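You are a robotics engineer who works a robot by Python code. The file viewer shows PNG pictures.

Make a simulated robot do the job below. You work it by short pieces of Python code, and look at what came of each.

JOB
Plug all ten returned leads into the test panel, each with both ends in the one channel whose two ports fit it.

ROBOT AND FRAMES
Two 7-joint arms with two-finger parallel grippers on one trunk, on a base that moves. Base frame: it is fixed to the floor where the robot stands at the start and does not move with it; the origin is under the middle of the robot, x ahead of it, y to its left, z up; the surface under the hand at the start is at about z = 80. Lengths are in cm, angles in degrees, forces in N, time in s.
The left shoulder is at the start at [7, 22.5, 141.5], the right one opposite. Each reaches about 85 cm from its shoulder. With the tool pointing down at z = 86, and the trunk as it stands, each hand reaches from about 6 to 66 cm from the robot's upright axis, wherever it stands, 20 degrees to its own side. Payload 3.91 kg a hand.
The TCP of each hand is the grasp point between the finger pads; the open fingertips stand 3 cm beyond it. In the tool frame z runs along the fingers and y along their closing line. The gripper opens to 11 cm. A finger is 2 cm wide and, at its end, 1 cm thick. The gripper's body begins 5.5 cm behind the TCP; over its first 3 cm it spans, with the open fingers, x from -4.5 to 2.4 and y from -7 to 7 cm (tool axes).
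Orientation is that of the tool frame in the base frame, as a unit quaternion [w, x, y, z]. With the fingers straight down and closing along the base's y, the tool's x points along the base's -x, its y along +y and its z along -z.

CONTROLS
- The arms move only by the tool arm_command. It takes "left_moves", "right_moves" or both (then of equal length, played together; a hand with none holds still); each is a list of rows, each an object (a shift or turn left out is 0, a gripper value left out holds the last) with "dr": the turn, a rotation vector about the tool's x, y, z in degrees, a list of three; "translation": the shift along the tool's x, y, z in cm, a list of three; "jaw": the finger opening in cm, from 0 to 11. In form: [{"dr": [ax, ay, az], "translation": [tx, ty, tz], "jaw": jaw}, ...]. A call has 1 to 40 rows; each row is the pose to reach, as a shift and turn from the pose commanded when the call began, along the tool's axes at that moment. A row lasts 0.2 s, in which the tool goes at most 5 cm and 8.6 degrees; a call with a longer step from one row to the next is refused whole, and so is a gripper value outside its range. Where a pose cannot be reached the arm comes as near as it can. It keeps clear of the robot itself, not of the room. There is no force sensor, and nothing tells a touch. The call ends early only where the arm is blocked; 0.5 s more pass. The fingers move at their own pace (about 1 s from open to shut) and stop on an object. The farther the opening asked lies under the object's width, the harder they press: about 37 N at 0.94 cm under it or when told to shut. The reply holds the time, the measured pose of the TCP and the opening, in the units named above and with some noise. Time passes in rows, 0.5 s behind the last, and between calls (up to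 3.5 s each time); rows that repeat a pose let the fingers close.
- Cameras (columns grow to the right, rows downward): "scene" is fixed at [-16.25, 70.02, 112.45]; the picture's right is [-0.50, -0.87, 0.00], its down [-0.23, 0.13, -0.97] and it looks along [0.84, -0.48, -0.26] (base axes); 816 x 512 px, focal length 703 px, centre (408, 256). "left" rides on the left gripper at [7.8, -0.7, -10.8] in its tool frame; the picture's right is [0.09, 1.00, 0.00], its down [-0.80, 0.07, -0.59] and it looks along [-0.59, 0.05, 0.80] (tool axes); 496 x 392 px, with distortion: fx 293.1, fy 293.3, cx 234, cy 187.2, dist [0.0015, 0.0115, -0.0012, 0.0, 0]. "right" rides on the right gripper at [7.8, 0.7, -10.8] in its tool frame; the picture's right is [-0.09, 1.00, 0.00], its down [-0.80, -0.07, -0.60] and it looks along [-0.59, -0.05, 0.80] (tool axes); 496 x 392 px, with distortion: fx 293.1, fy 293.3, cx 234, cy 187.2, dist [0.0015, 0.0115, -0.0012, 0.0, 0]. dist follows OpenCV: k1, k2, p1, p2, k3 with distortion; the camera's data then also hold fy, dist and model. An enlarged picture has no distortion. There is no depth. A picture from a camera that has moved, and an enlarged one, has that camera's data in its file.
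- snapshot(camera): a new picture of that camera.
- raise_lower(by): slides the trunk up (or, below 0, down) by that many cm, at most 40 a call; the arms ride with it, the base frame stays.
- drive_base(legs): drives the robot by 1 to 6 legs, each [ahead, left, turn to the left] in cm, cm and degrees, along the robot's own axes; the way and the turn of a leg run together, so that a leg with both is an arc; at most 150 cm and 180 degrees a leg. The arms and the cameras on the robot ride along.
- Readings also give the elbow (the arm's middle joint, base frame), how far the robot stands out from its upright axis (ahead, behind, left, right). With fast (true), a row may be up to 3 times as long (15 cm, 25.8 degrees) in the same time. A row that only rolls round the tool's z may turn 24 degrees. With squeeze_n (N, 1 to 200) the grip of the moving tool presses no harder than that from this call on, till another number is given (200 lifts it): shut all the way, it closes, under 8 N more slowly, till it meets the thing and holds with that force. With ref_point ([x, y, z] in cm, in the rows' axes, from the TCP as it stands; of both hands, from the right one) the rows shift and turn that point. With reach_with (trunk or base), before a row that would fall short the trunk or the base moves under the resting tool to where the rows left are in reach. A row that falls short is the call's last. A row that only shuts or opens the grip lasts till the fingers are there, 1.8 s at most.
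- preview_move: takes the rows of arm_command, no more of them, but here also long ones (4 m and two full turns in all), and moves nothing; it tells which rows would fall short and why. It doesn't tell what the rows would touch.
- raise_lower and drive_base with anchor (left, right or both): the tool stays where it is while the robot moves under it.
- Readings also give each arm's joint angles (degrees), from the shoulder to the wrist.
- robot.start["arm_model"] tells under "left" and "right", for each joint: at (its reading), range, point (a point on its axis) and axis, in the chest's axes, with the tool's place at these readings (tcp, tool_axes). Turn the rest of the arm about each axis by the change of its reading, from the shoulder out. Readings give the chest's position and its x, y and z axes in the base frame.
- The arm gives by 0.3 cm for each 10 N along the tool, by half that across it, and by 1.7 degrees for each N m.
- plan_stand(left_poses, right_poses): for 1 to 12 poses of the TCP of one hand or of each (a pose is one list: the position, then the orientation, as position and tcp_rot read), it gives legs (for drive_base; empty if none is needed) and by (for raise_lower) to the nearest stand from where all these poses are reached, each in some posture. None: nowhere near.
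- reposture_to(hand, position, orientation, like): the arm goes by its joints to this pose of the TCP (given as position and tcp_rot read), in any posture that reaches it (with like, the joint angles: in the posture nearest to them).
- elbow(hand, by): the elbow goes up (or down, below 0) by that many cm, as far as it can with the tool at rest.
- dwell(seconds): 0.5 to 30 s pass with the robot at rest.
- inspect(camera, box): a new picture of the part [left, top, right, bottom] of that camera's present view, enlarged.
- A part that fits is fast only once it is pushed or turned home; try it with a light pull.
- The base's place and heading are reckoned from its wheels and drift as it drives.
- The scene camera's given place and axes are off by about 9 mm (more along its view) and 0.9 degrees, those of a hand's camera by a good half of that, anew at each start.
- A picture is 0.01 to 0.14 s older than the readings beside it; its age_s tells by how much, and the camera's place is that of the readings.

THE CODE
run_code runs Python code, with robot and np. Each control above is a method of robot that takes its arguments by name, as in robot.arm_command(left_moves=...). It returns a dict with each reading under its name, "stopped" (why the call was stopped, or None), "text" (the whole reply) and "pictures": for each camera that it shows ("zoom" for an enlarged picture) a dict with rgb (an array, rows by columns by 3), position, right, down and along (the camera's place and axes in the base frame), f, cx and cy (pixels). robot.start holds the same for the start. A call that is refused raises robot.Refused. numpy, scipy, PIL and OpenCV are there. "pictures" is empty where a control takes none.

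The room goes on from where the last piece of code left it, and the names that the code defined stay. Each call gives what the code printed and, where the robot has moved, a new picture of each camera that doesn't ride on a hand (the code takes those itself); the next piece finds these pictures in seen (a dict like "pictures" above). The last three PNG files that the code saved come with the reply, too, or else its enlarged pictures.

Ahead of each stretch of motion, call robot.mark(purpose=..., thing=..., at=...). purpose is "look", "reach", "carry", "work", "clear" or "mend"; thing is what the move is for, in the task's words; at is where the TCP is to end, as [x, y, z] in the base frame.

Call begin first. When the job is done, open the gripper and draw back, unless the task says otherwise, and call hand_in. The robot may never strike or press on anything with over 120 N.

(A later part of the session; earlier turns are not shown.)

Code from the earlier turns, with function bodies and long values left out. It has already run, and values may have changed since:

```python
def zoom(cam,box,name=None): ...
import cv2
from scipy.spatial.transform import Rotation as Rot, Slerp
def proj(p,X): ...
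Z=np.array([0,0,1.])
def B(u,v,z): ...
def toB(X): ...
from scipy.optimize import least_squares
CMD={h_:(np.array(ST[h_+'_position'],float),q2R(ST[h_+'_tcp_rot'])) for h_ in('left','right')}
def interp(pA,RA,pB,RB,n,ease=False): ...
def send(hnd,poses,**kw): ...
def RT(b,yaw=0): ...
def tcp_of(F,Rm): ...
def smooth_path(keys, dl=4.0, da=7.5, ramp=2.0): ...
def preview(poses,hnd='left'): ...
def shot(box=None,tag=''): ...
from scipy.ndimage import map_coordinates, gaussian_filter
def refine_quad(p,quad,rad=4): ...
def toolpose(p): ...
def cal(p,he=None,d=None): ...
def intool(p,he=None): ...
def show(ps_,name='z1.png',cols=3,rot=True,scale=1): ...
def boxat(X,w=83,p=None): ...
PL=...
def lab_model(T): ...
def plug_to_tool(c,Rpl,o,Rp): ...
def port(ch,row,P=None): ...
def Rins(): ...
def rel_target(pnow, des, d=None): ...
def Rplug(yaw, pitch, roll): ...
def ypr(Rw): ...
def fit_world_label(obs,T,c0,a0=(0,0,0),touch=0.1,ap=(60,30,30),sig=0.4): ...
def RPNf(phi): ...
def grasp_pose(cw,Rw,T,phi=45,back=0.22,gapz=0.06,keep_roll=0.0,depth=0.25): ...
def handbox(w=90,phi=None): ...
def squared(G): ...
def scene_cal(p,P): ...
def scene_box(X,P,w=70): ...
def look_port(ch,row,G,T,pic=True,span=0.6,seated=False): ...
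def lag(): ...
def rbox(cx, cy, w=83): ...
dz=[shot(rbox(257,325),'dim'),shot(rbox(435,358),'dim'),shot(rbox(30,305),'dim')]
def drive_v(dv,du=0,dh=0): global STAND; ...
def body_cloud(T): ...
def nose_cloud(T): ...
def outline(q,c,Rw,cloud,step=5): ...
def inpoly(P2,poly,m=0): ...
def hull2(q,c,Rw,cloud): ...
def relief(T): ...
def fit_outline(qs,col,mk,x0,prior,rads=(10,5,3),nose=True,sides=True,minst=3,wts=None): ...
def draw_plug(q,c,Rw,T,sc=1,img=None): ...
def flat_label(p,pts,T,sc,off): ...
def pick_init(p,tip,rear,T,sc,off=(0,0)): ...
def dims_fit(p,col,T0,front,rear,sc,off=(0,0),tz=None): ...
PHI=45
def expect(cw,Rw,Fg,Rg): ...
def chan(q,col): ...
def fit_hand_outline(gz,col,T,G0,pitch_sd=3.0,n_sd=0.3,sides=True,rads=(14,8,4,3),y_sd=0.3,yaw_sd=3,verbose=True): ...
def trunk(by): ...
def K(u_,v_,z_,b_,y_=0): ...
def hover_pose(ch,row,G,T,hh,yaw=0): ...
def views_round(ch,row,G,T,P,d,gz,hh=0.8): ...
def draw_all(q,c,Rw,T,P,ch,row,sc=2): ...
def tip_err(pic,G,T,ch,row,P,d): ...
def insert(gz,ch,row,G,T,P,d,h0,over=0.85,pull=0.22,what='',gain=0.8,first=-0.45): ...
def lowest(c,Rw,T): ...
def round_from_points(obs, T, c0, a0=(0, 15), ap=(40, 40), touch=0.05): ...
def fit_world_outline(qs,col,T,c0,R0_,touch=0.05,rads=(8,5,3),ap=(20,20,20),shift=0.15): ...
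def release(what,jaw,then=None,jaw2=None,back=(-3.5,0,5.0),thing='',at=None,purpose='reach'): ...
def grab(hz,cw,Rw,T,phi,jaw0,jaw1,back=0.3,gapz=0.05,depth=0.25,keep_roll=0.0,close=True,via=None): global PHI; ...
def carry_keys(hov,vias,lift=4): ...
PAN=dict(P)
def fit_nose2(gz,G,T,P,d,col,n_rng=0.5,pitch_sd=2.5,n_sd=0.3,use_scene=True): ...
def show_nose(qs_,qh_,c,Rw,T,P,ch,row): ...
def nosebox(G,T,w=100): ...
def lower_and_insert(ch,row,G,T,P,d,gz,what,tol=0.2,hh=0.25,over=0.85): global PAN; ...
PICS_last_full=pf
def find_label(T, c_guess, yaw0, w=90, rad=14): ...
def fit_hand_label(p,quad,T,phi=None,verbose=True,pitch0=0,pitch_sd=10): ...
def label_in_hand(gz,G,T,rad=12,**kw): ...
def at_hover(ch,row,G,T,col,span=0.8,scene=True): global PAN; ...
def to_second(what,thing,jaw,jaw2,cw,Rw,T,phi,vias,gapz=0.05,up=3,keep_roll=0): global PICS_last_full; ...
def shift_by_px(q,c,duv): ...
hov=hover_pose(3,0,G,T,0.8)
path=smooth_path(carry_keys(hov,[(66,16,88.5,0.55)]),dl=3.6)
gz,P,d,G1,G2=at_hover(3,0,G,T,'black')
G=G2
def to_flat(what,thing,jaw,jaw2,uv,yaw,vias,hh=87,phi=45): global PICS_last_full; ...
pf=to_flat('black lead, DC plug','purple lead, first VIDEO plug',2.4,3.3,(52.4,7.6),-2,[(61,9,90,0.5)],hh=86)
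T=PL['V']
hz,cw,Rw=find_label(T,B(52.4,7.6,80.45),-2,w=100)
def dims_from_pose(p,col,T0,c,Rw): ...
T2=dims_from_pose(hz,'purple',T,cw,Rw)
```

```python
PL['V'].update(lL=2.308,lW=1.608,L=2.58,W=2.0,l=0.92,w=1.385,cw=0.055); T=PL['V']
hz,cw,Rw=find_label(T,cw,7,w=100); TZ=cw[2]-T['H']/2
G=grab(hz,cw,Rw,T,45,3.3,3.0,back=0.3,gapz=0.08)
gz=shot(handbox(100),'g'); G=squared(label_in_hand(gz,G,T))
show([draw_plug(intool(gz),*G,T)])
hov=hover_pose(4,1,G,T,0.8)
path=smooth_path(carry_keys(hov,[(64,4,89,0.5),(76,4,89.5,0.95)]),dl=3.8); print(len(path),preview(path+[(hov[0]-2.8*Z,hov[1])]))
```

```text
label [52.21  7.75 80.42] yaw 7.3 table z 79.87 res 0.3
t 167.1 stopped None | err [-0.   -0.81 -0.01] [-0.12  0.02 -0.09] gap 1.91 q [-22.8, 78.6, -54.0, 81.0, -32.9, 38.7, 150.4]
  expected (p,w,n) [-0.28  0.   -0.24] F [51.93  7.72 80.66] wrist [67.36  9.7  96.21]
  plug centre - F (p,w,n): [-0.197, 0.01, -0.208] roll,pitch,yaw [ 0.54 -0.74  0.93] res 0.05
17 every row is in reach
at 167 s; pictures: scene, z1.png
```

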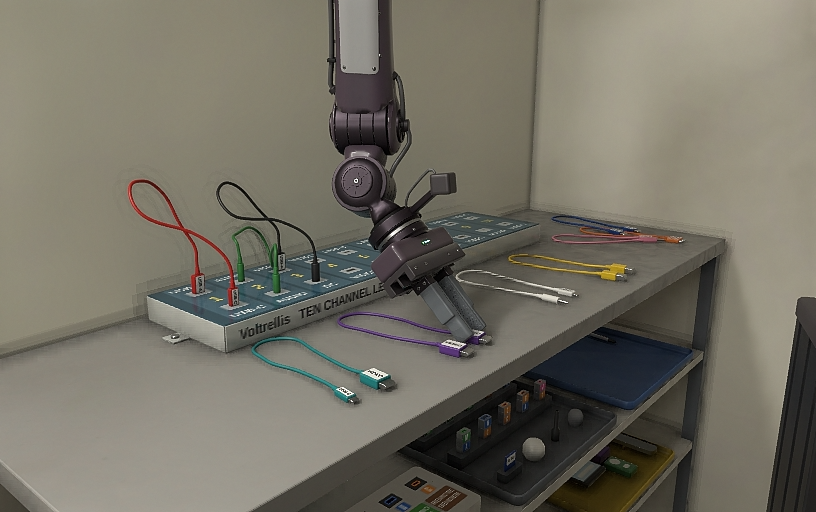

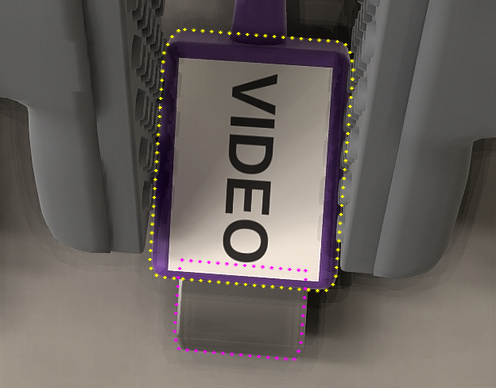

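```python
robot.mark(purpose='carry',thing='purple lead, first VIDEO plug to channel 4',at=list(hov[0]-1.7*Z))
r=send('left',path)
gz,P,d,G1,G2=at_hover(4,1,G,T,'purple')
```

```text
t 170.9 stopped None | err [-0.1  -0.73 -0.01] [-0.08  0.06  0.19] gap 1.9 q [-29.6, 90.3, -56.1, 97.6, 19.2, -48.4, 146.5]
  camTCP err [-0.35 -0.45 -0.06] [-0.14  0.08  0.27]
  panel {'th': 20.47, 'u0': 74.87, 'v0': 23.76, 'z': 83.38} tilt [ 0.25 -0.17] med 0.79 [(4, 1, 34), (4, 0, 41), (3, 1, 17), (3, 0, 16), (5, 1, 53), (2, 1, 12)]
  plug centre - F (p,w,n): [-0.19, 0.004, -0.221] roll,pitch,yaw [ 0.42 -1.17  0.4 ] res 0.04
  tip - port (u,v,z): 0.027 0.132 0.557  turn about u,v,z [-0.26  0.37 -0.21]
  nose fit (p,w,n,pitch,yaw) [-0.    0.01  0.   -1.41  0.6 ] [62, 47, 45] centre-F [-0.2   0.   -0.26]
  tip - port (u,v,z): -0.013 0.111 0.546  turn about u,v,z [-0.47  1.87  0.2 ]
at 171 s; pictures: scene, z1.png, z2.png
```

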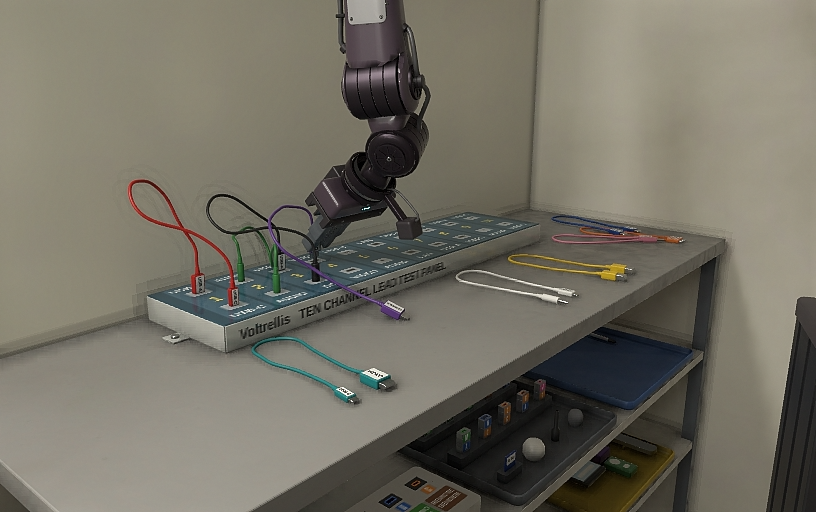

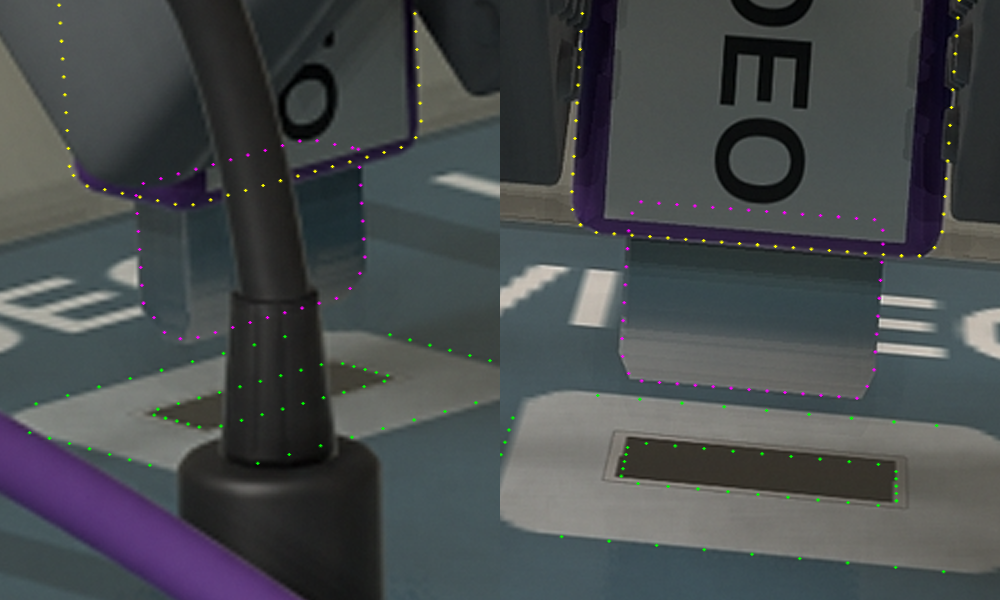

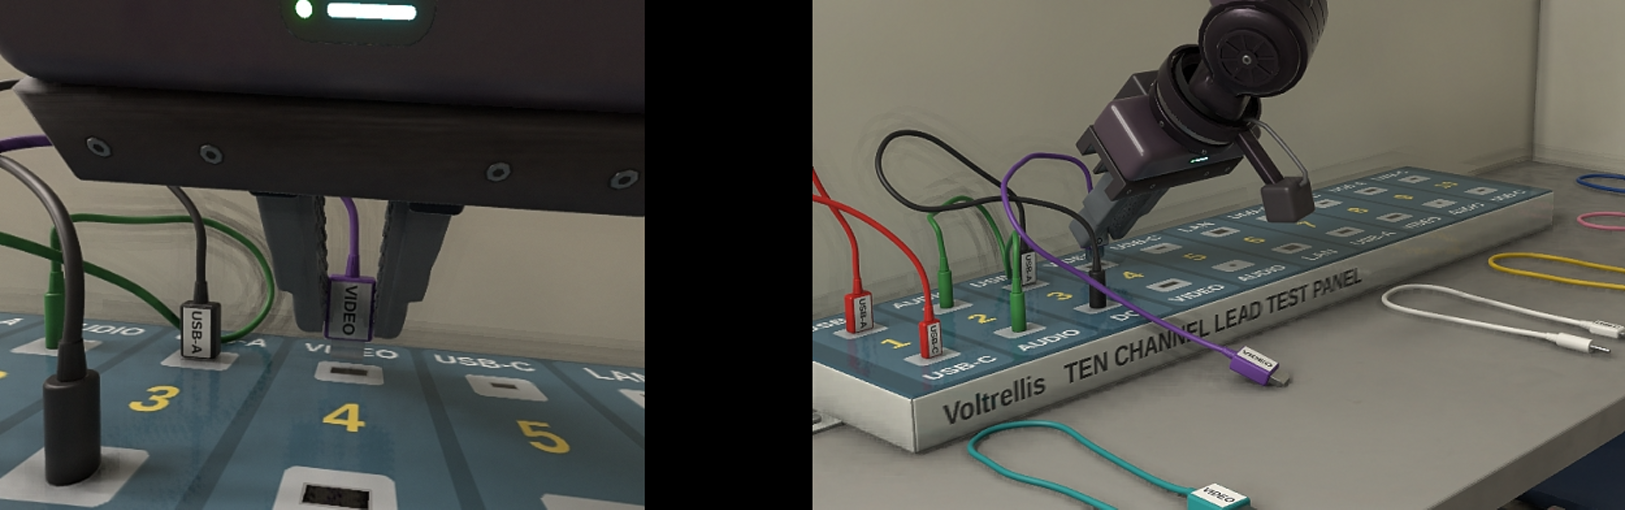

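```python
DU=0.0; G=G1
ok,last=lower_and_insert(4,1,G,T,P,d,gz,'purple lead, first VIDEO plug pressed into channel 4')
sA=zoom('scene',[360,288,430,332],'z2.png')
```

```text
correction [-0.03 -0.11 -0.31]
t 172.2 stopped None | err [-0.16 -0.82 -0.07] [-0.52  0.35 -0.06] gap 1.9 q [-29.6, 89.6, -56.3, 97.2, 20.7, -48.2, 145.0]
  camTCP err [-0.66 -0.63 -0.04] [-0.37  0.29 -0.08]
  panel {'th': 20.37, 'u0': 74.7, 'v0': 23.8, 'z': 83.24} tilt [0.22 0.16] med 0.75 [(4, 1, 49), (4, 0, 42), (3, 1, 24), (3, 0, 15), (5, 1, 53), (2, 1, 21)]
tip err [-0.19 -0.06  0.33]
t 173.1 stopped None | err [-0.2  -0.88  0.11] [-0.21 -0.29  0.17] gap 1.9 q [-29.1, 87.2, -55.8, 95.4, 21.2, -49.1, 143.2]
  lag change [ 0.01 -0.04  0.22]
t 174.0 stopped None | err [-0.32 -0.84  0.87] [ 0.43 -1.21  0.25] gap 1.9 q [-28.4, 84.3, -55.7, 92.9, 22.6, -49.4, 140.5]
  lag change [-0.07 -0.03  0.91]
t 174.6 stopped None | err [-0.3  -0.78 -0.18] [-0.07  0.11  0.26] gap 1.9 q [-28.8, 86.1, -55.6, 94.5, 20.9, -48.8, 142.7]
  lag change [ 0.    0.08 -0.13]
  camTCP err [-0.54 -0.56 -0.21] [-0.1   0.12  0.23]
  panel {'th': 20.27, 'u0': 74.85, 'v0': 24.02, 'z': 83.41} tilt [ 0.18 -0.35] med 0.64 [(4, 1, 17), (4, 0, 35), (3, 1, 24), (3, 0, 16), (5, 1, 60), (5, 0, 18), (2, 1, 13)]
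tip [ 0.01 -0.01 -0.88] of -0.92
at 175 s; pictures: scene, z1.png, z2.png
```

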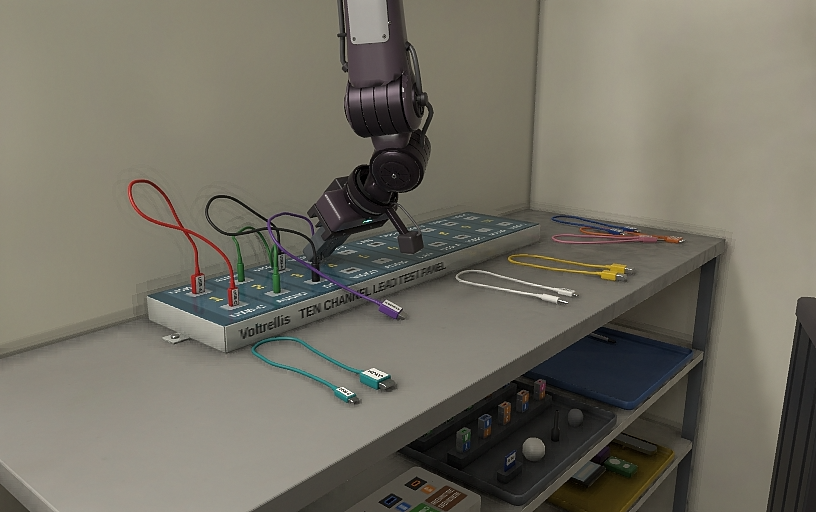

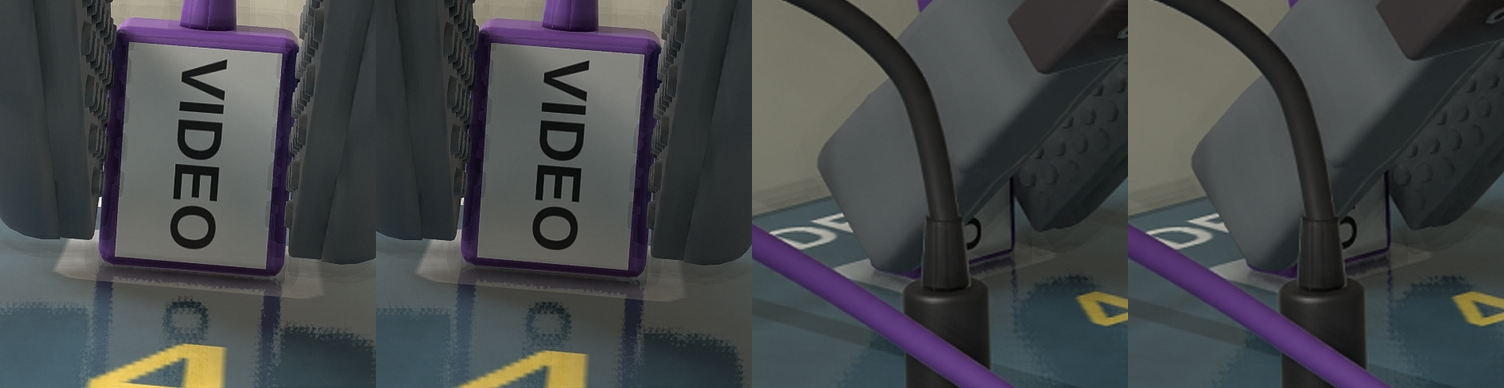

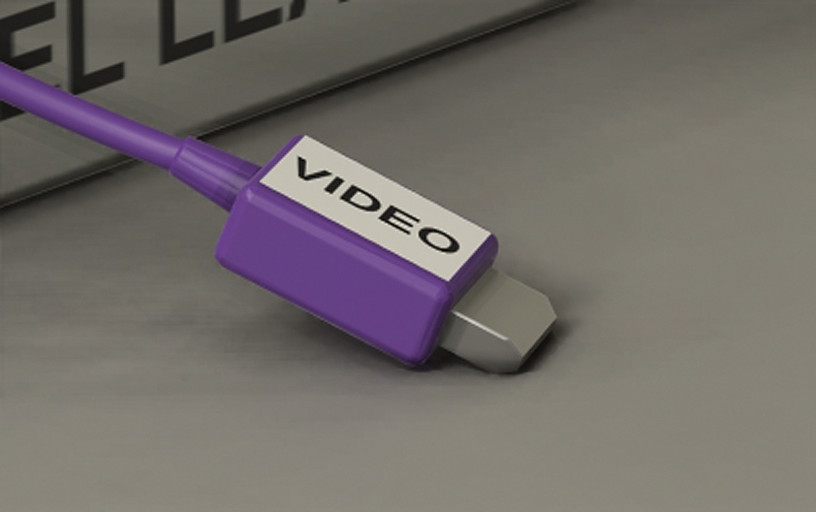

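```python
TZ=PAN['z']-3.42
qd=refine_quad(sA,[(488,234),(448,280),(260,182),(305,135)],4)
cw,Rw=fit_world_label([(scene_cal(sA,PAN),qd)],T,B(63,8,81),(20,15,0),touch=0.03)
Fg,Rg=grasp_pose(cw,Rw,T,45,back=0.3); print(toB(Fg),toB(Fg-22*Rg[:,2]))
res_=to_second('purple lead, first VIDEO plug','purple lead, second VIDEO plug',3.2,3.4,cw,Rw,T,45,[(68,4,93,0.45)])
if res_: hz,sA=res_
```

```text
plug [64.3   8.18 80.85] yaw,pitch,roll [24.54 23.23  0.13] sd [0.07 0.04 0.03 0.17 0.14 0.18] low 0.03 res 1.2
[64.1   8.08 80.65] [ 71.52  11.47 101.09]
t 175.5 stopped None | err [-0.13 -0.71 -0.05] [-0.18  0.13  0.2 ] gap 3.2 q [-28.7, 86.0, -55.4, 94.2, 20.6, -48.6, 142.7]
t 179.0 stopped None | err [-0.03 -0.77 -0.09] [-0.25  0.58  0.23] gap 3.39 q [49.0, 101.9, -125.2, 92.2, -17.3, 27.7, 172.5]
at 179 s; pictures: scene, z1.png
```

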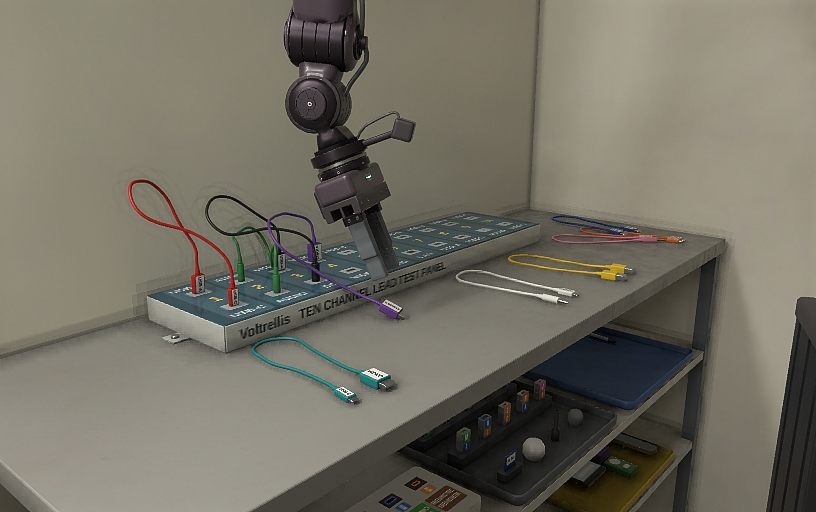

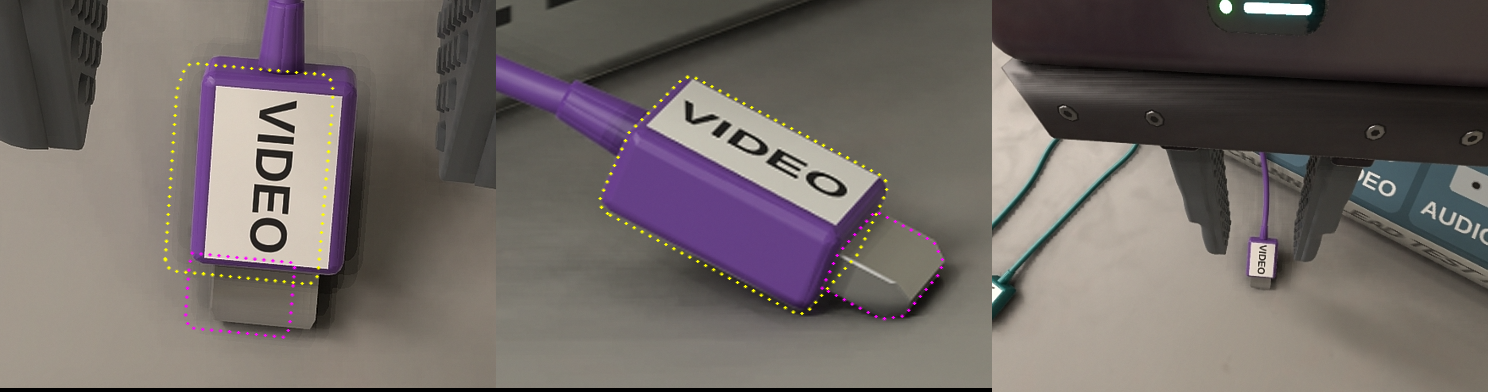

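```python
def relocate_label(hz,c,Rw,T,span=70,sd=(2,0.7,1.5)):
    global TZ
    q=cal(hz); img=cv2.GaussianBlur(hz['rgb'].min(2).astype(np.float32),(0,0),2); lm=lab_model(T); t=np.linspace(0.1,0.9,7)[:,None]
    def ring(s_):
        a_=lm*[1+s_/(T['lL']/2),1+s_/(T['lW']/2),1]; return proj(q,c+np.concatenate([a_[i]*(1-t)+a_[(i+1)%4]*t for i in range(4)])@Rw.T)[0]
    gs=np.arange(-span,span+1,2.); D=np.array([[a_,b_] for a_ in gs for b_ in gs]); sc=0
    for rr,sg in((ring(-0.06),1),(ring(0.08),-1)):
        sc=sc+sg*map_coordinates(img,(D[:,None]+rr[None]).reshape(-1,2).T[::-1],order=1,mode='nearest').reshape(len(D),-1).mean(1)
    qd=proj(q,c+lm@Rw.T)[0]+D[sc.argmax()]; qd=refine_quad(hz,refine_quad(hz,qd,7),3); a0=ypr(Rw)
    s=least_squares(lambda x:np.r_[((proj(q,x[:3]+lm@Rplug(*x[3:]).T)[0]-qd)/0.35).ravel(),(x[3:]-a0)/np.array(sd)],np.r_[c,a0]); x=s.x
    c2,R2=x[:3],Rplug(*x[3:]); print('  plug',toB(c2),x[3:],'lowest',round(lowest(c2,R2,T),2),'TZ',round(TZ,2),'res',np.abs(s.fun).max().round(1)); return c2,R2
cw,Rw=relocate_label(hz,cw,Rw,T); TZ=0.5*(TZ+lowest(cw,Rw,T))
G=grab(hz,cw,Rw,T,45,3.4,3.0,back=0.3,gapz=0.12,depth=0.1)
gz=shot(handbox(100),'g'); G=squared(label_in_hand(gz,G,T))
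show([draw_plug(intool(gz),*G,T)])
hov=hover_pose(4,0,G,T,0.8)
path=smooth_path(carry_keys(hov,[(69,6,88.5,0.6)]),dl=3.8); print(len(path),preview(path+[(hov[0]-2.8*Z,hov[1])]))
```

```text
plug [64.55  7.95 80.9 ] [24.81 23.04  0.14] lowest 79.9 TZ 79.82 res 0.3
left hand would fall short: row 3, 4 (row 3: joint 3, 7 at its end (1 is at the shoulder); short by 1.1 cm and 0.0 degrees; another posture of the arm reaches the last pose; with reach_with the robot looks for a place from which the rows are in reach)
Traceback (most recent call last):
  File "code89", line 15, in <module>
    gz=shot(handbox(100),'g'); G=squared(label_in_hand(gz,G,T))
                                         ~~~~~~~~~~~~~^^^^^^^^
  File "code75", line 13, in label_in_hand
    qd=refine_quad(gz,proj(intool(gz),G[0]+lab_model(T)@G[1].T)[0],rad); qd=refine_quad(gz,qd,3); return fit_hand_label(gz,qd,T,**kw)
                                      ~^^^
TypeError: 'NoneType' object is not subscriptable
at 179 s; pictures: scene, 544_zoom.png
```

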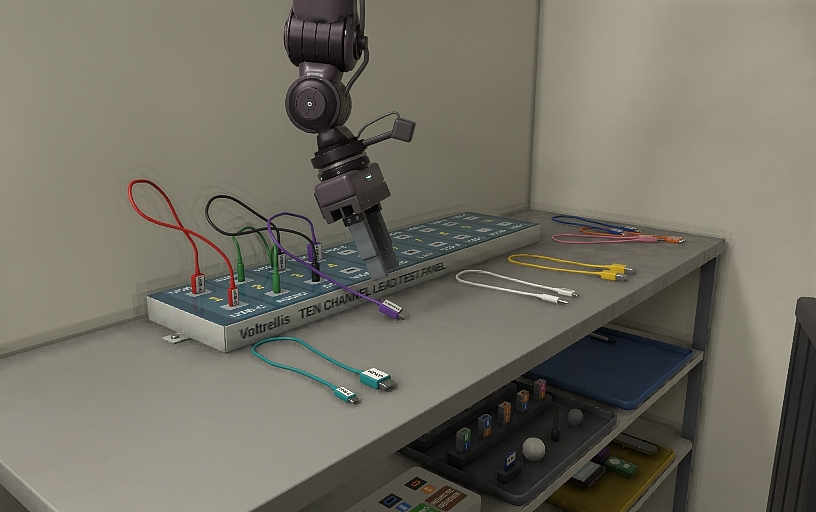

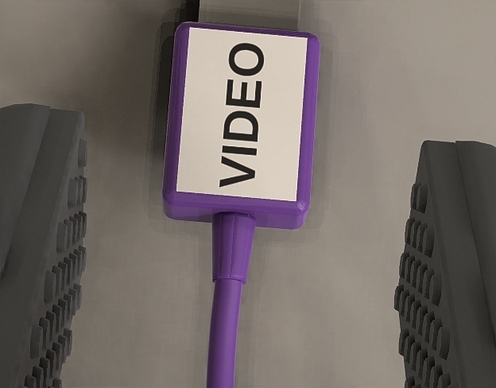

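```python
Fg,Rg=grasp_pose(cw,Rw,T,45,back=0.3,gapz=0.12,depth=0.1); tg=rel_target(hz,(tcp_of(Fg,Rg),Rg)); dl=tg[0]-CMD['left'][0]; print(toB(dl))
print(preview([(CMD['left'][0]+dl*[1,1,0]-0.3*Z,tg[1])]))
trunk(round(float(dl[2]+0.3),2))
pf=shot(None,'h'); PICS_last_full=pf; hz=shot(boxat(cw+0.3*Rw[:,0],105),'h')
cw,Rw=relocate_label(hz,cw,Rw,T); TZ=lowest(cw,Rw,T)
Fg,Rg=grasp_pose(cw,Rw,T,45,back=0.3,gapz=0.12,depth=0.1); tg=rel_target(hz,(tcp_of(Fg,Rg),Rg)); print(toB(tg[0]-CMD['left'][0]),preview([tg]))
show([draw_plug(cal(hz),cw,Rw,T)])
```

```text
[-0.66 -0.41 -4.78]
every row is in reach
trunk [15.59, 2.19, 134.23] None [47.1, 102.1, -123.5, 92.7, -17.0, 27.7, 172.7]
  plug [64.42  7.97 80.86] [24.76 22.91  0.21] lowest 79.86 TZ 79.86 res 0.2
[-0.62 -0.45 -0.43] every row is in reach
at 180 s; pictures: scene, z1.png
```

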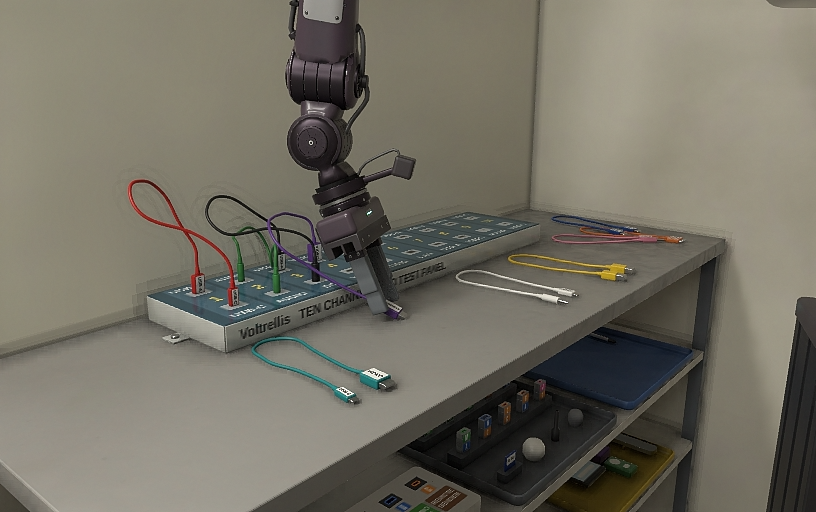

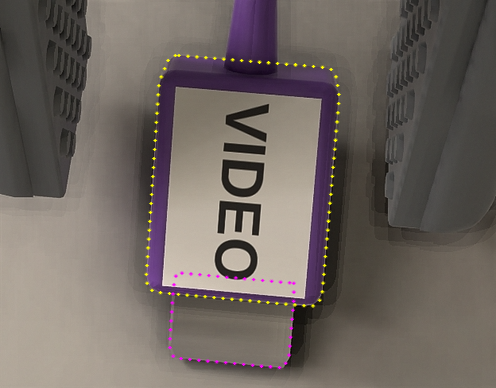

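```python
r=send('left',[(tg[0],tg[1],3.0),(tg[0],tg[1],0)])
G0=expect(cw,Rw,Fg,Rg); G=squared((G0[0]*[1,0,1],G0[1])); print(G[1].T@(G[0]-[0,0,3]))
gz=shot(handbox(100),'g'); G=squared(label_in_hand(gz,G,T))
show([draw_plug(intool(gz),*G,T)])
robot.mark(purpose='carry',thing='purple lead, second VIDEO plug to channel 4',at=list(plug_to_tool(port(4,0)+Z*1.3,Rins(),*G)[0]))
trunk(6.0)
hov=hover_pose(4,0,G,T,0.8)
p0,Ra=CMD['left']; sl=Slerp([0,1],Rot.from_matrix([Ra,hov[1]])); Rm=sl(0.6).as_matrix()
path=smooth_path([CMD['left'],(tcp_of(B(69.5,6,88.5),Rm),Rm),(hov[0]+2*Z,hov[1]),hov],dl=3.8); print(len(path),preview(path+[(hov[0]-2.8*Z,hov[1])]))
```

```text
t 181.1 stopped None | err [-0.14 -0.68  0.04] [-0.3   0.11  0.27] gap 1.85 q [52.0, 102.1, -127.8, 93.6, -17.3, 25.4, 172.3]
[-0.28  0.   -0.06]
  plug centre - F (p,w,n): [-0.33, 0.006, 0.019] roll,pitch,yaw [ 0.3  -0.61  0.45] res 0.05
trunk [15.7, 2.18, 139.85] None [50.9, 102.4, -126.6, 93.9, -17.4, 25.5, 172.3]
12 every row is in reach
at 182 s; pictures: scene, z1.png
```

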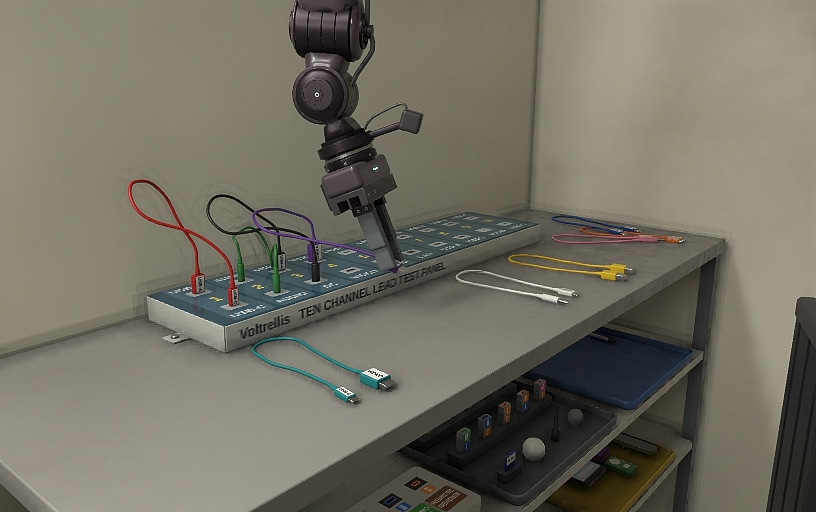

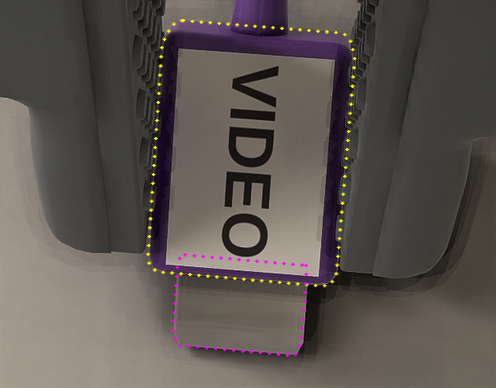

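```python
r=send('left',path)
gz,P,d,G1,G2=at_hover(4,0,G,T,'purple')
```

```text
t 185.3 stopped None | err [-0.28 -0.89 -0.05] [-0.28  0.4   0.03] gap 1.85 q [31.8, 84.2, -126.0, 103.5, 33.0, -58.5, 140.3]
  camTCP err [-0.74 -0.62 -0.03] [-0.31  0.33  0.01]
  panel {'th': 20.28, 'u0': 74.8, 'v0': 23.97, 'z': 83.43} tilt [ 0.25 -0.14] med 0.76 [(4, 0, 54), (3, 0, 24), (3, 1, 24), (5, 0, 41), (5, 1, 60), (2, 0, 24), (2, 1, 24), (6, 1, 60)]
  plug centre - F (p,w,n): [-0.322, 0.0, 0.007] roll,pitch,yaw [-0.04 -0.89  0.11] res 0.05
  tip - port (u,v,z): -0.669 -0.081 0.657  turn about u,v,z [-0.04  0.55  0.14]
  nose fit (p,w,n,pitch,yaw) [ 0.    0.02 -0.09 -1.8   0.34] [63, 58, 46] centre-F [-0.29  0.01 -0.13]
  tip - port (u,v,z): -0.590 -0.094 0.622  turn about u,v,z [-0.27  2.35  0.1 ]
at 185 s; pictures: scene, z1.png, z2.png
```

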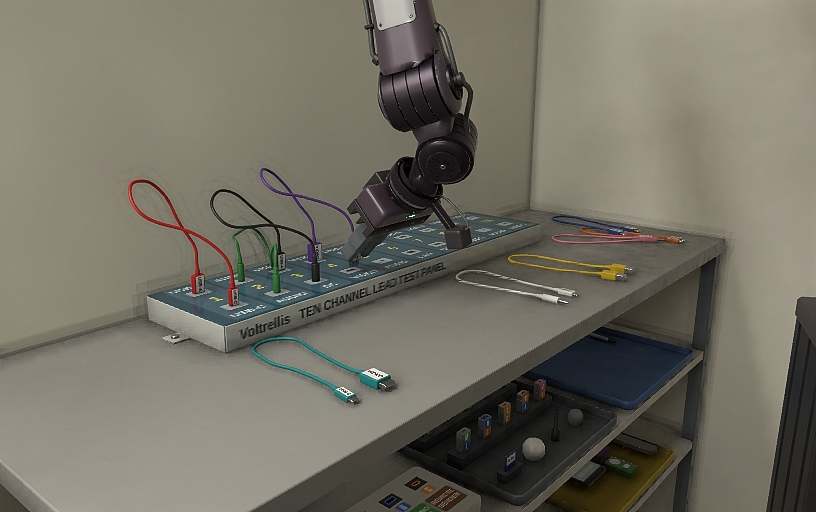

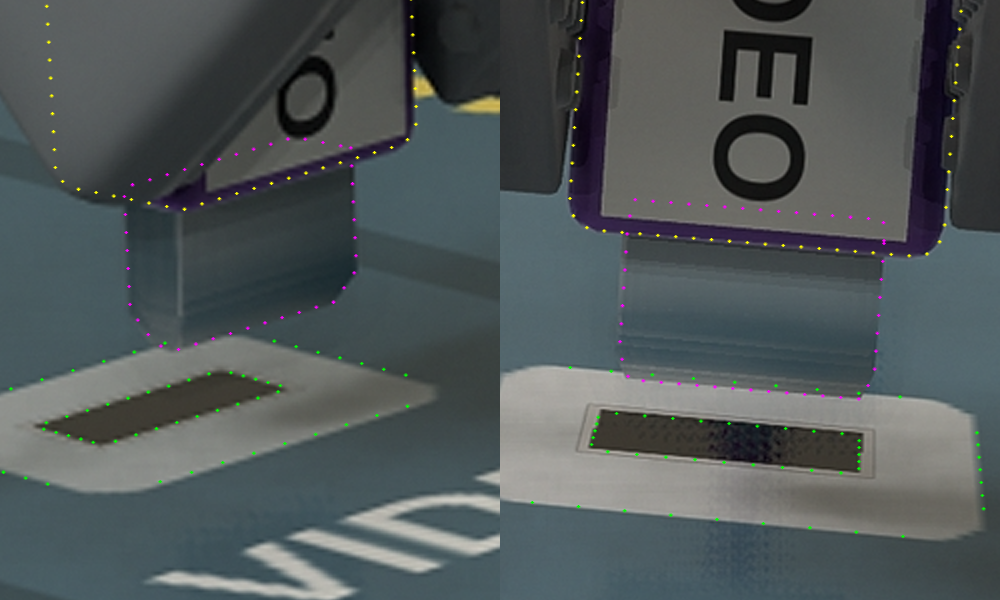

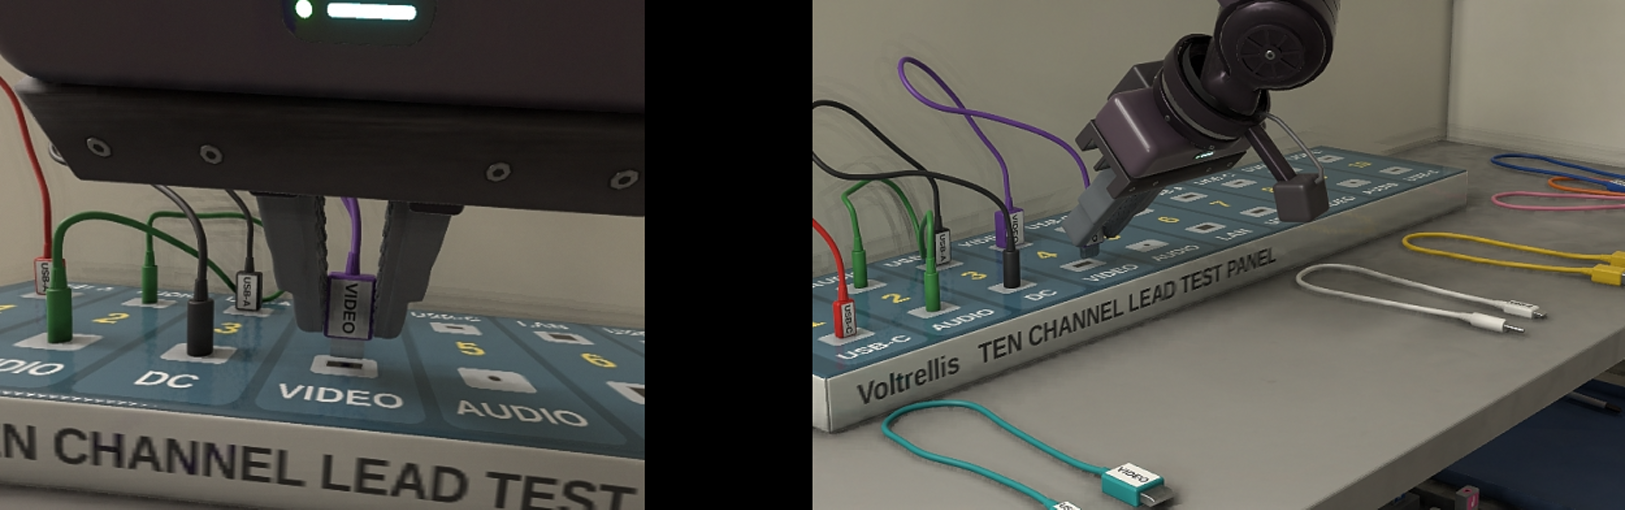

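```python
DU=0.06; G=G1
ok,last=lower_and_insert(4,0,G,T,P,d,gz,'purple lead, second VIDEO plug pressed into channel 4',over=1.0)
```

```text
correction [ 0.57  0.09 -0.42]
t 186.0 stopped None | err [-0.08 -0.7  -0.14] [-0.27  0.19  0.14] gap 1.85 q [31.5, 83.1, -125.9, 101.5, 32.4, -58.3, 141.6]
  camTCP err [-0.57 -0.65 -0.24] [-0.27  0.23  0.13]
  panel {'th': 20.27, 'u0': 74.83, 'v0': 23.92, 'z': 83.28} tilt [ 0.23 -0.09] med 0.77 [(4, 0, 48), (3, 0, 24), (3, 1, 24), (5, 0, 41), (5, 1, 60), (2, 0, 24), (2, 1, 24), (6, 1, 60)]
tip err [0.14 0.04 0.18]
t 187.0 stopped None | err [-0.17 -0.88  0.04] [-0.29  0.01  0.36] gap 1.85 q [31.2, 82.1, -125.6, 100.6, 31.9, -58.6, 142.6]
  lag change [-0.09 -0.08  0.27]
t 187.9 stopped None | err [-0.29 -0.79  0.79] [ 0.1  -0.96  0.46] gap 1.85 q [30.1, 79.8, -125.3, 98.1, 31.7, -59.7, 144.3]
  lag change [-0.15 -0.01  0.98]
t 188.5 stopped None | err [-0.21 -0.73 -0.37] [-0.62  0.94  0.18] gap 1.85 q [30.5, 81.9, -124.8, 100.0, 30.5, -57.7, 143.5]
  lag change [-0.06  0.06 -0.12]
  camTCP err [-0.57 -0.55 -0.24] [-0.45  0.91  0.19]
  panel {'th': 20.23, 'u0': 74.85, 'v0': 24.09, 'z': 83.52} tilt [ 0.16 -0.45] med 0.6 [(4, 0, 11), (3, 0, 24), (3, 1, 24), (5, 0, 41), (5, 1, 60), (2, 0, 24), (2, 1, 24), (6, 1, 60)]
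tip [ 0.   -0.02 -0.88] of -0.92
at 188 s; pictures: scene, z1.png
```

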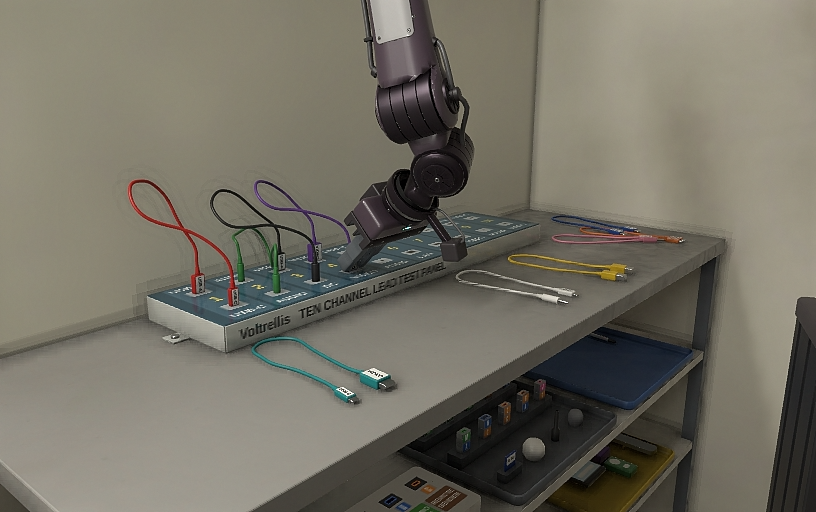

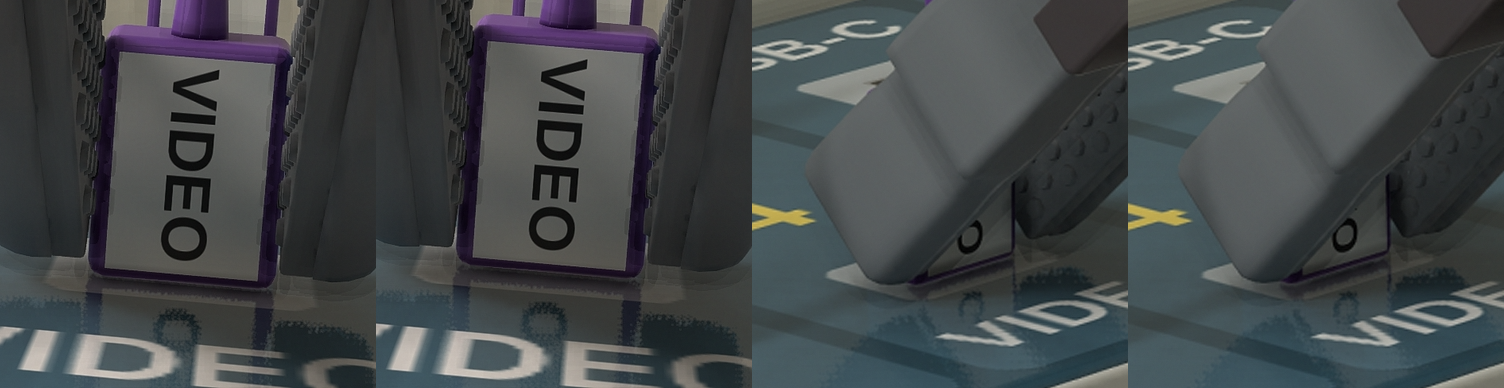

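```python
BI=toolpose(shot(None,'b'))[0]-CMD['left'][0]; BI[2]+=0.15
T=PL['C']; Tw={k:v for k,v in T.items() if k not in('lL','lW')}
TZ=79.9
c0_,y0=pick_init(dz[0],(381,281),(390,135),T,1)
cw,Rw=fit_world_outline([cal(dz[0])],'white',Tw,c0_,Rplug(y0,0,0),touch=0.05,ap=(10,0.5,0.5),rads=(12,6,3))
pf=to_flat('purple lead, second VIDEO plug','white lead, USB-C plug',3.2,2.6,toB(cw)[:2],ypr(Rw)[0],[(62,-6,90,0.5)],hh=86)
hz=shot(boxat(cw,90),'h')
show([draw_plug(cal(dz[0]),cw,Rw,T),draw_plug(cal(hz),cw,Rw,T),pf])
```

```text
plug [ 52.48 -14.66  80.18] yaw,pitch,roll [ 0.6  -0.   -0.21] sd [0.03 0.01 0.05 0.13 0.3  0.44] low -0.05 [(0, 'b', 83), (0, 'n', 22)] 0.28
t 189.3 stopped None | err [-0.06 -0.8   0.09] [-0.26  0.38  0.16] gap 3.2 q [30.4, 81.8, -124.8, 99.9, 31.2, -58.1, 143.2]
t 193.0 stopped None | err [-0.02 -0.85  0.11] [-0.27  0.26 -0.06] gap 2.58 q [49.5, 70.0, -102.9, 83.3, -47.4, 36.8, 166.1]
at 193 s; pictures: scene, z1.png
```

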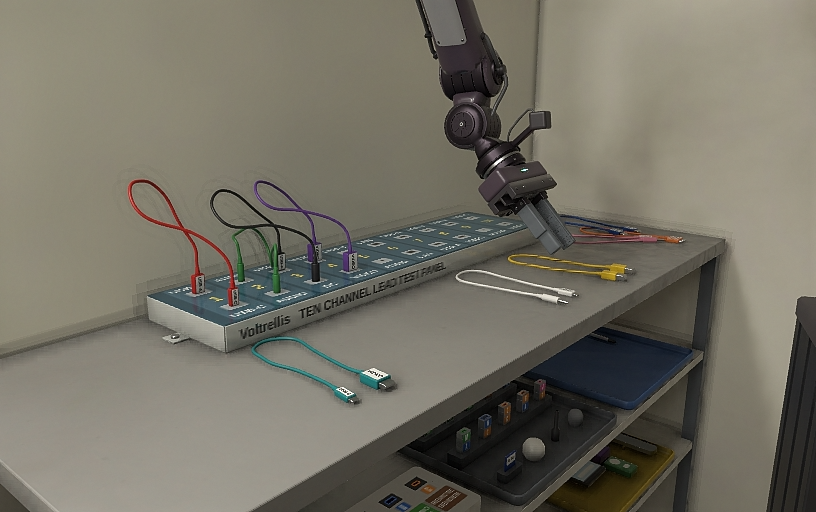

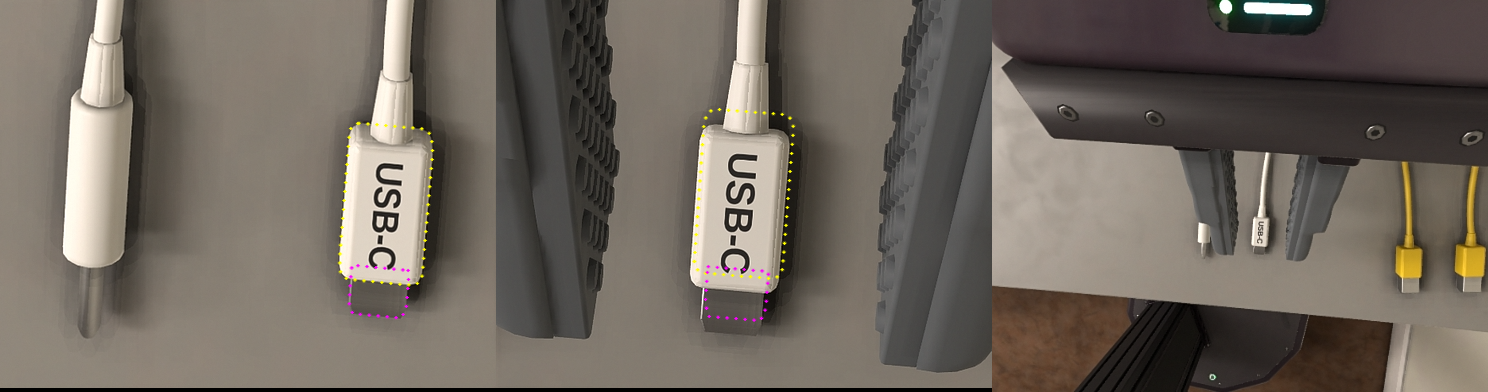

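```python
cw,Rw=fit_world_outline([cal(hz)],'white',Tw,shift_by_px(cal(hz),cw,(4,-14)),Rw,touch=0.15,ap=(10,0.3,0.3),rads=(10,5,3))
TZ=lowest(cw,Rw,T); print(TZ)
G=grab(hz,cw,Rw,T,45,2.6,2.2,back=0.25,gapz=0.04,close=False)
gz=shot(handbox(90),'g'); print(toB(toolpose(gz)[0]-CMD['left'][0]))
G1=fit_hand_outline(gz,'white',Tw,G,pitch_sd=0.3,rads=(20,10,5,3))
show([draw_plug(intool(gz),*G1,T)],scale=1.3)
```

```text
plug [ 52.27 -14.63  80.18] yaw,pitch,roll [ 0.6  -0.35 -0.14] sd [0.01 0.   0.05 0.1  0.35 0.29] low -0.05 [(0, 'b', 88), (0, 'n', 25)] 0.29
79.84599284014189
t 194.4 stopped None | err [-0.02 -0.93  0.28] [-0.23  0.43 -0.13] gap 2.17 q [43.0, 60.7, -102.9, 72.2, -42.2, 38.4, 165.4]
  expected (p,w,n) [-0.14  0.   -0.41] F [ 52.13 -14.63  80.6 ] wrist [ 67.78 -14.47  96.06]
[-0.45 -0.79  0.23]
  plug centre - F (p,w,n): [-0.242, -0.117, -0.49] roll,pitch,yaw [-0.   -0.49  0.04] dW,dw [ 0.01 -0.  ] sd [0.01 0.   0.03 0.35 0.08] [(0, 'b', 120), (0, 'n', 35)] 0.19
at 194 s; pictures: scene, z1.png
```

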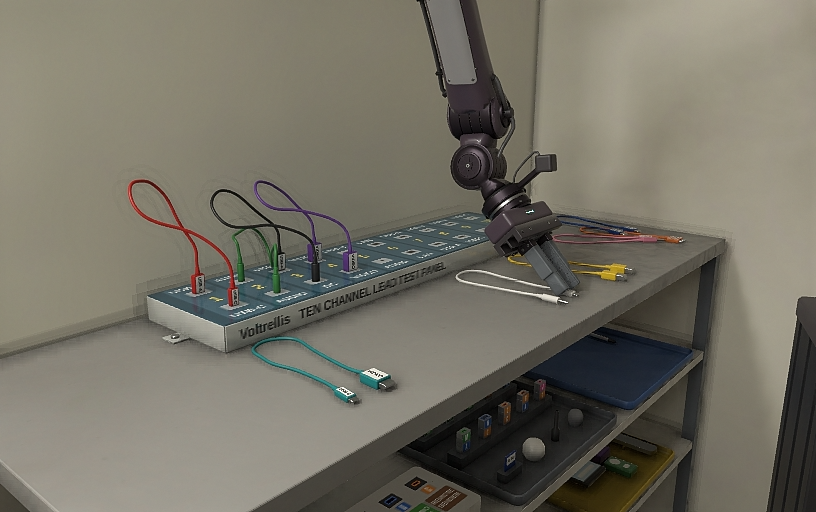

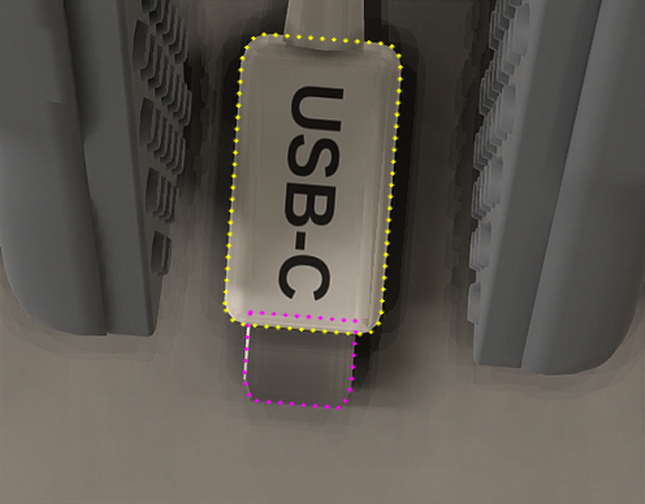

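```python
def trim_and_close(G1,want,jaw):
    e_=G1[1].T@(G1[0]-[0,0,3])-np.array(want); p0,Ra=CMD['left']; p1=p0+Ra@G1[1]@e_
    send('left',[(p1,Ra,jaw),(p1,Ra,0)]); return np.array([0,0,3.])+RPNf(PHI)@want,RPNf(PHI)
G=trim_and_close(G1,[-0.14,0,-0.39],1.8)
gz=shot(handbox(90),'g'); G1=fit_hand_outline(gz,'white',Tw,G,pitch_sd=1.5,n_sd=0.1,rads=(12,6,4,3))
show([draw_plug(intool(gz),*G1,T)],scale=1.3); G=squared(G1)
def hover_pose(ch,row,G,T,hh,bias=None):
    bias=BI if bias is None else bias
    h_=plug_to_tool(port(ch,row)+Z*(T['L']/2+T['l']+hh),Rins(),*G); return (h_[0]-bias,h_[1])
hov=hover_pose(5,1,G,T,0.8)
path=smooth_path(carry_keys(hov,[(65,-13.5,89,0.5),(79,-9,89.5,0.95)]),dl=3.8); print(len(path),preview(path+[(hov[0]-2.8*Z,hov[1])]))
```

```text
t 195.5 stopped None | err [-0.05 -0.94  0.32] [-0.72  0.75  0.06] gap 1.06 q [42.7, 60.9, -102.8, 71.9, -42.0, 39.1, 165.0]
  plug centre - F (p,w,n): [-0.197, -0.017, -0.466] roll,pitch,yaw [-0.   -0.24  0.72] dW,dw [-0.06 -0.  ] sd [0.01 0.   0.03 0.52 0.1 ] [(0, 'b', 94), (0, 'n', 34)] 0.65
17 every row is in reach
at 196 s; pictures: scene, z1.png
```

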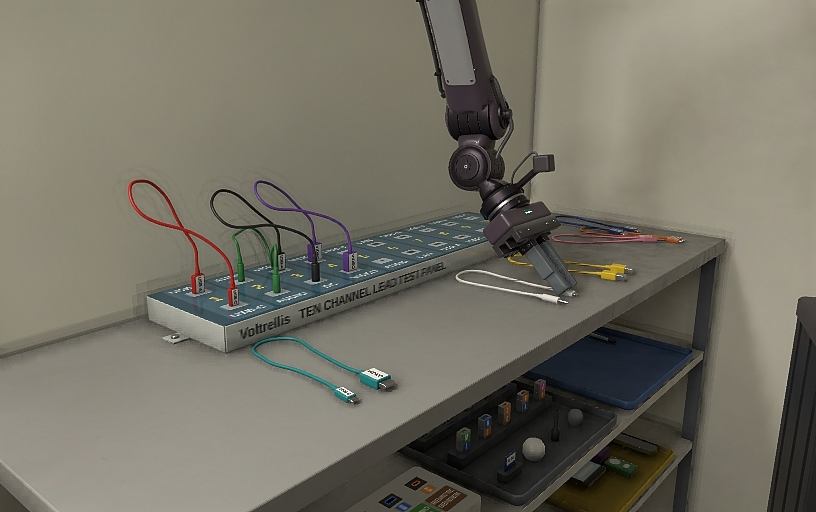

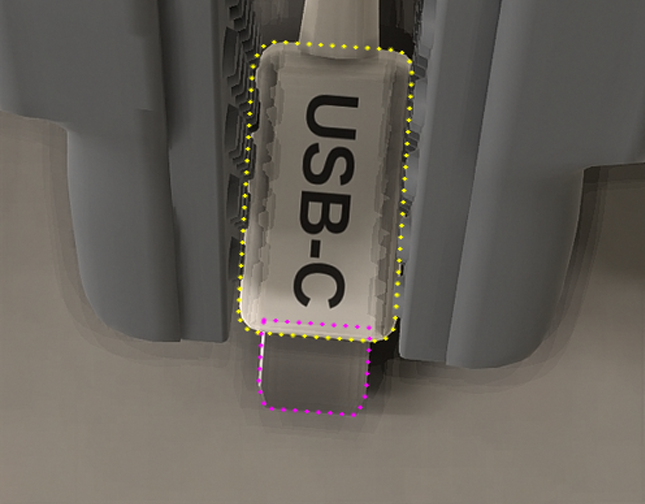

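```python
robot.mark(purpose='carry',thing='white lead, USB-C plug to channel 5',at=list(hov[0]-1.45*Z))
r=send('left',path)
gz,P,d,G1,G2=at_hover(5,1,G,Tw,'white')
```

```text
t 199.4 stopped None | err [ 0.04 -0.8  -0.31] [-0.38  0.38 -0.06] gap 1.06 q [4.4, 83.9, -78.6, 94.6, 7.9, -50.9, 145.9]
  camTCP err [-0.48 -0.66 -0.34] [-0.27  0.34 -0.05]
  panel {'th': 20.37, 'u0': 74.74, 'v0': 23.93, 'z': 83.43} tilt [ 0.16 -0.03] med 0.7 [(5, 1, 53), (5, 0, 36), (4, 1, 18), (4, 0, 14), (6, 1, 59), (3, 1, 18)]
  nose fit (p,w,n,pitch,yaw) [ 0.02  0.02  0.22 -0.44 -0.37] [40, 24, 25] centre-F [-0.26  0.01 -0.25]
  tip - port (u,v,z): -0.062 -0.281 0.458  turn about u,v,z [ 0.4   0.85 -0.14]
at 200 s; pictures: scene, z1.png, z2.png
```

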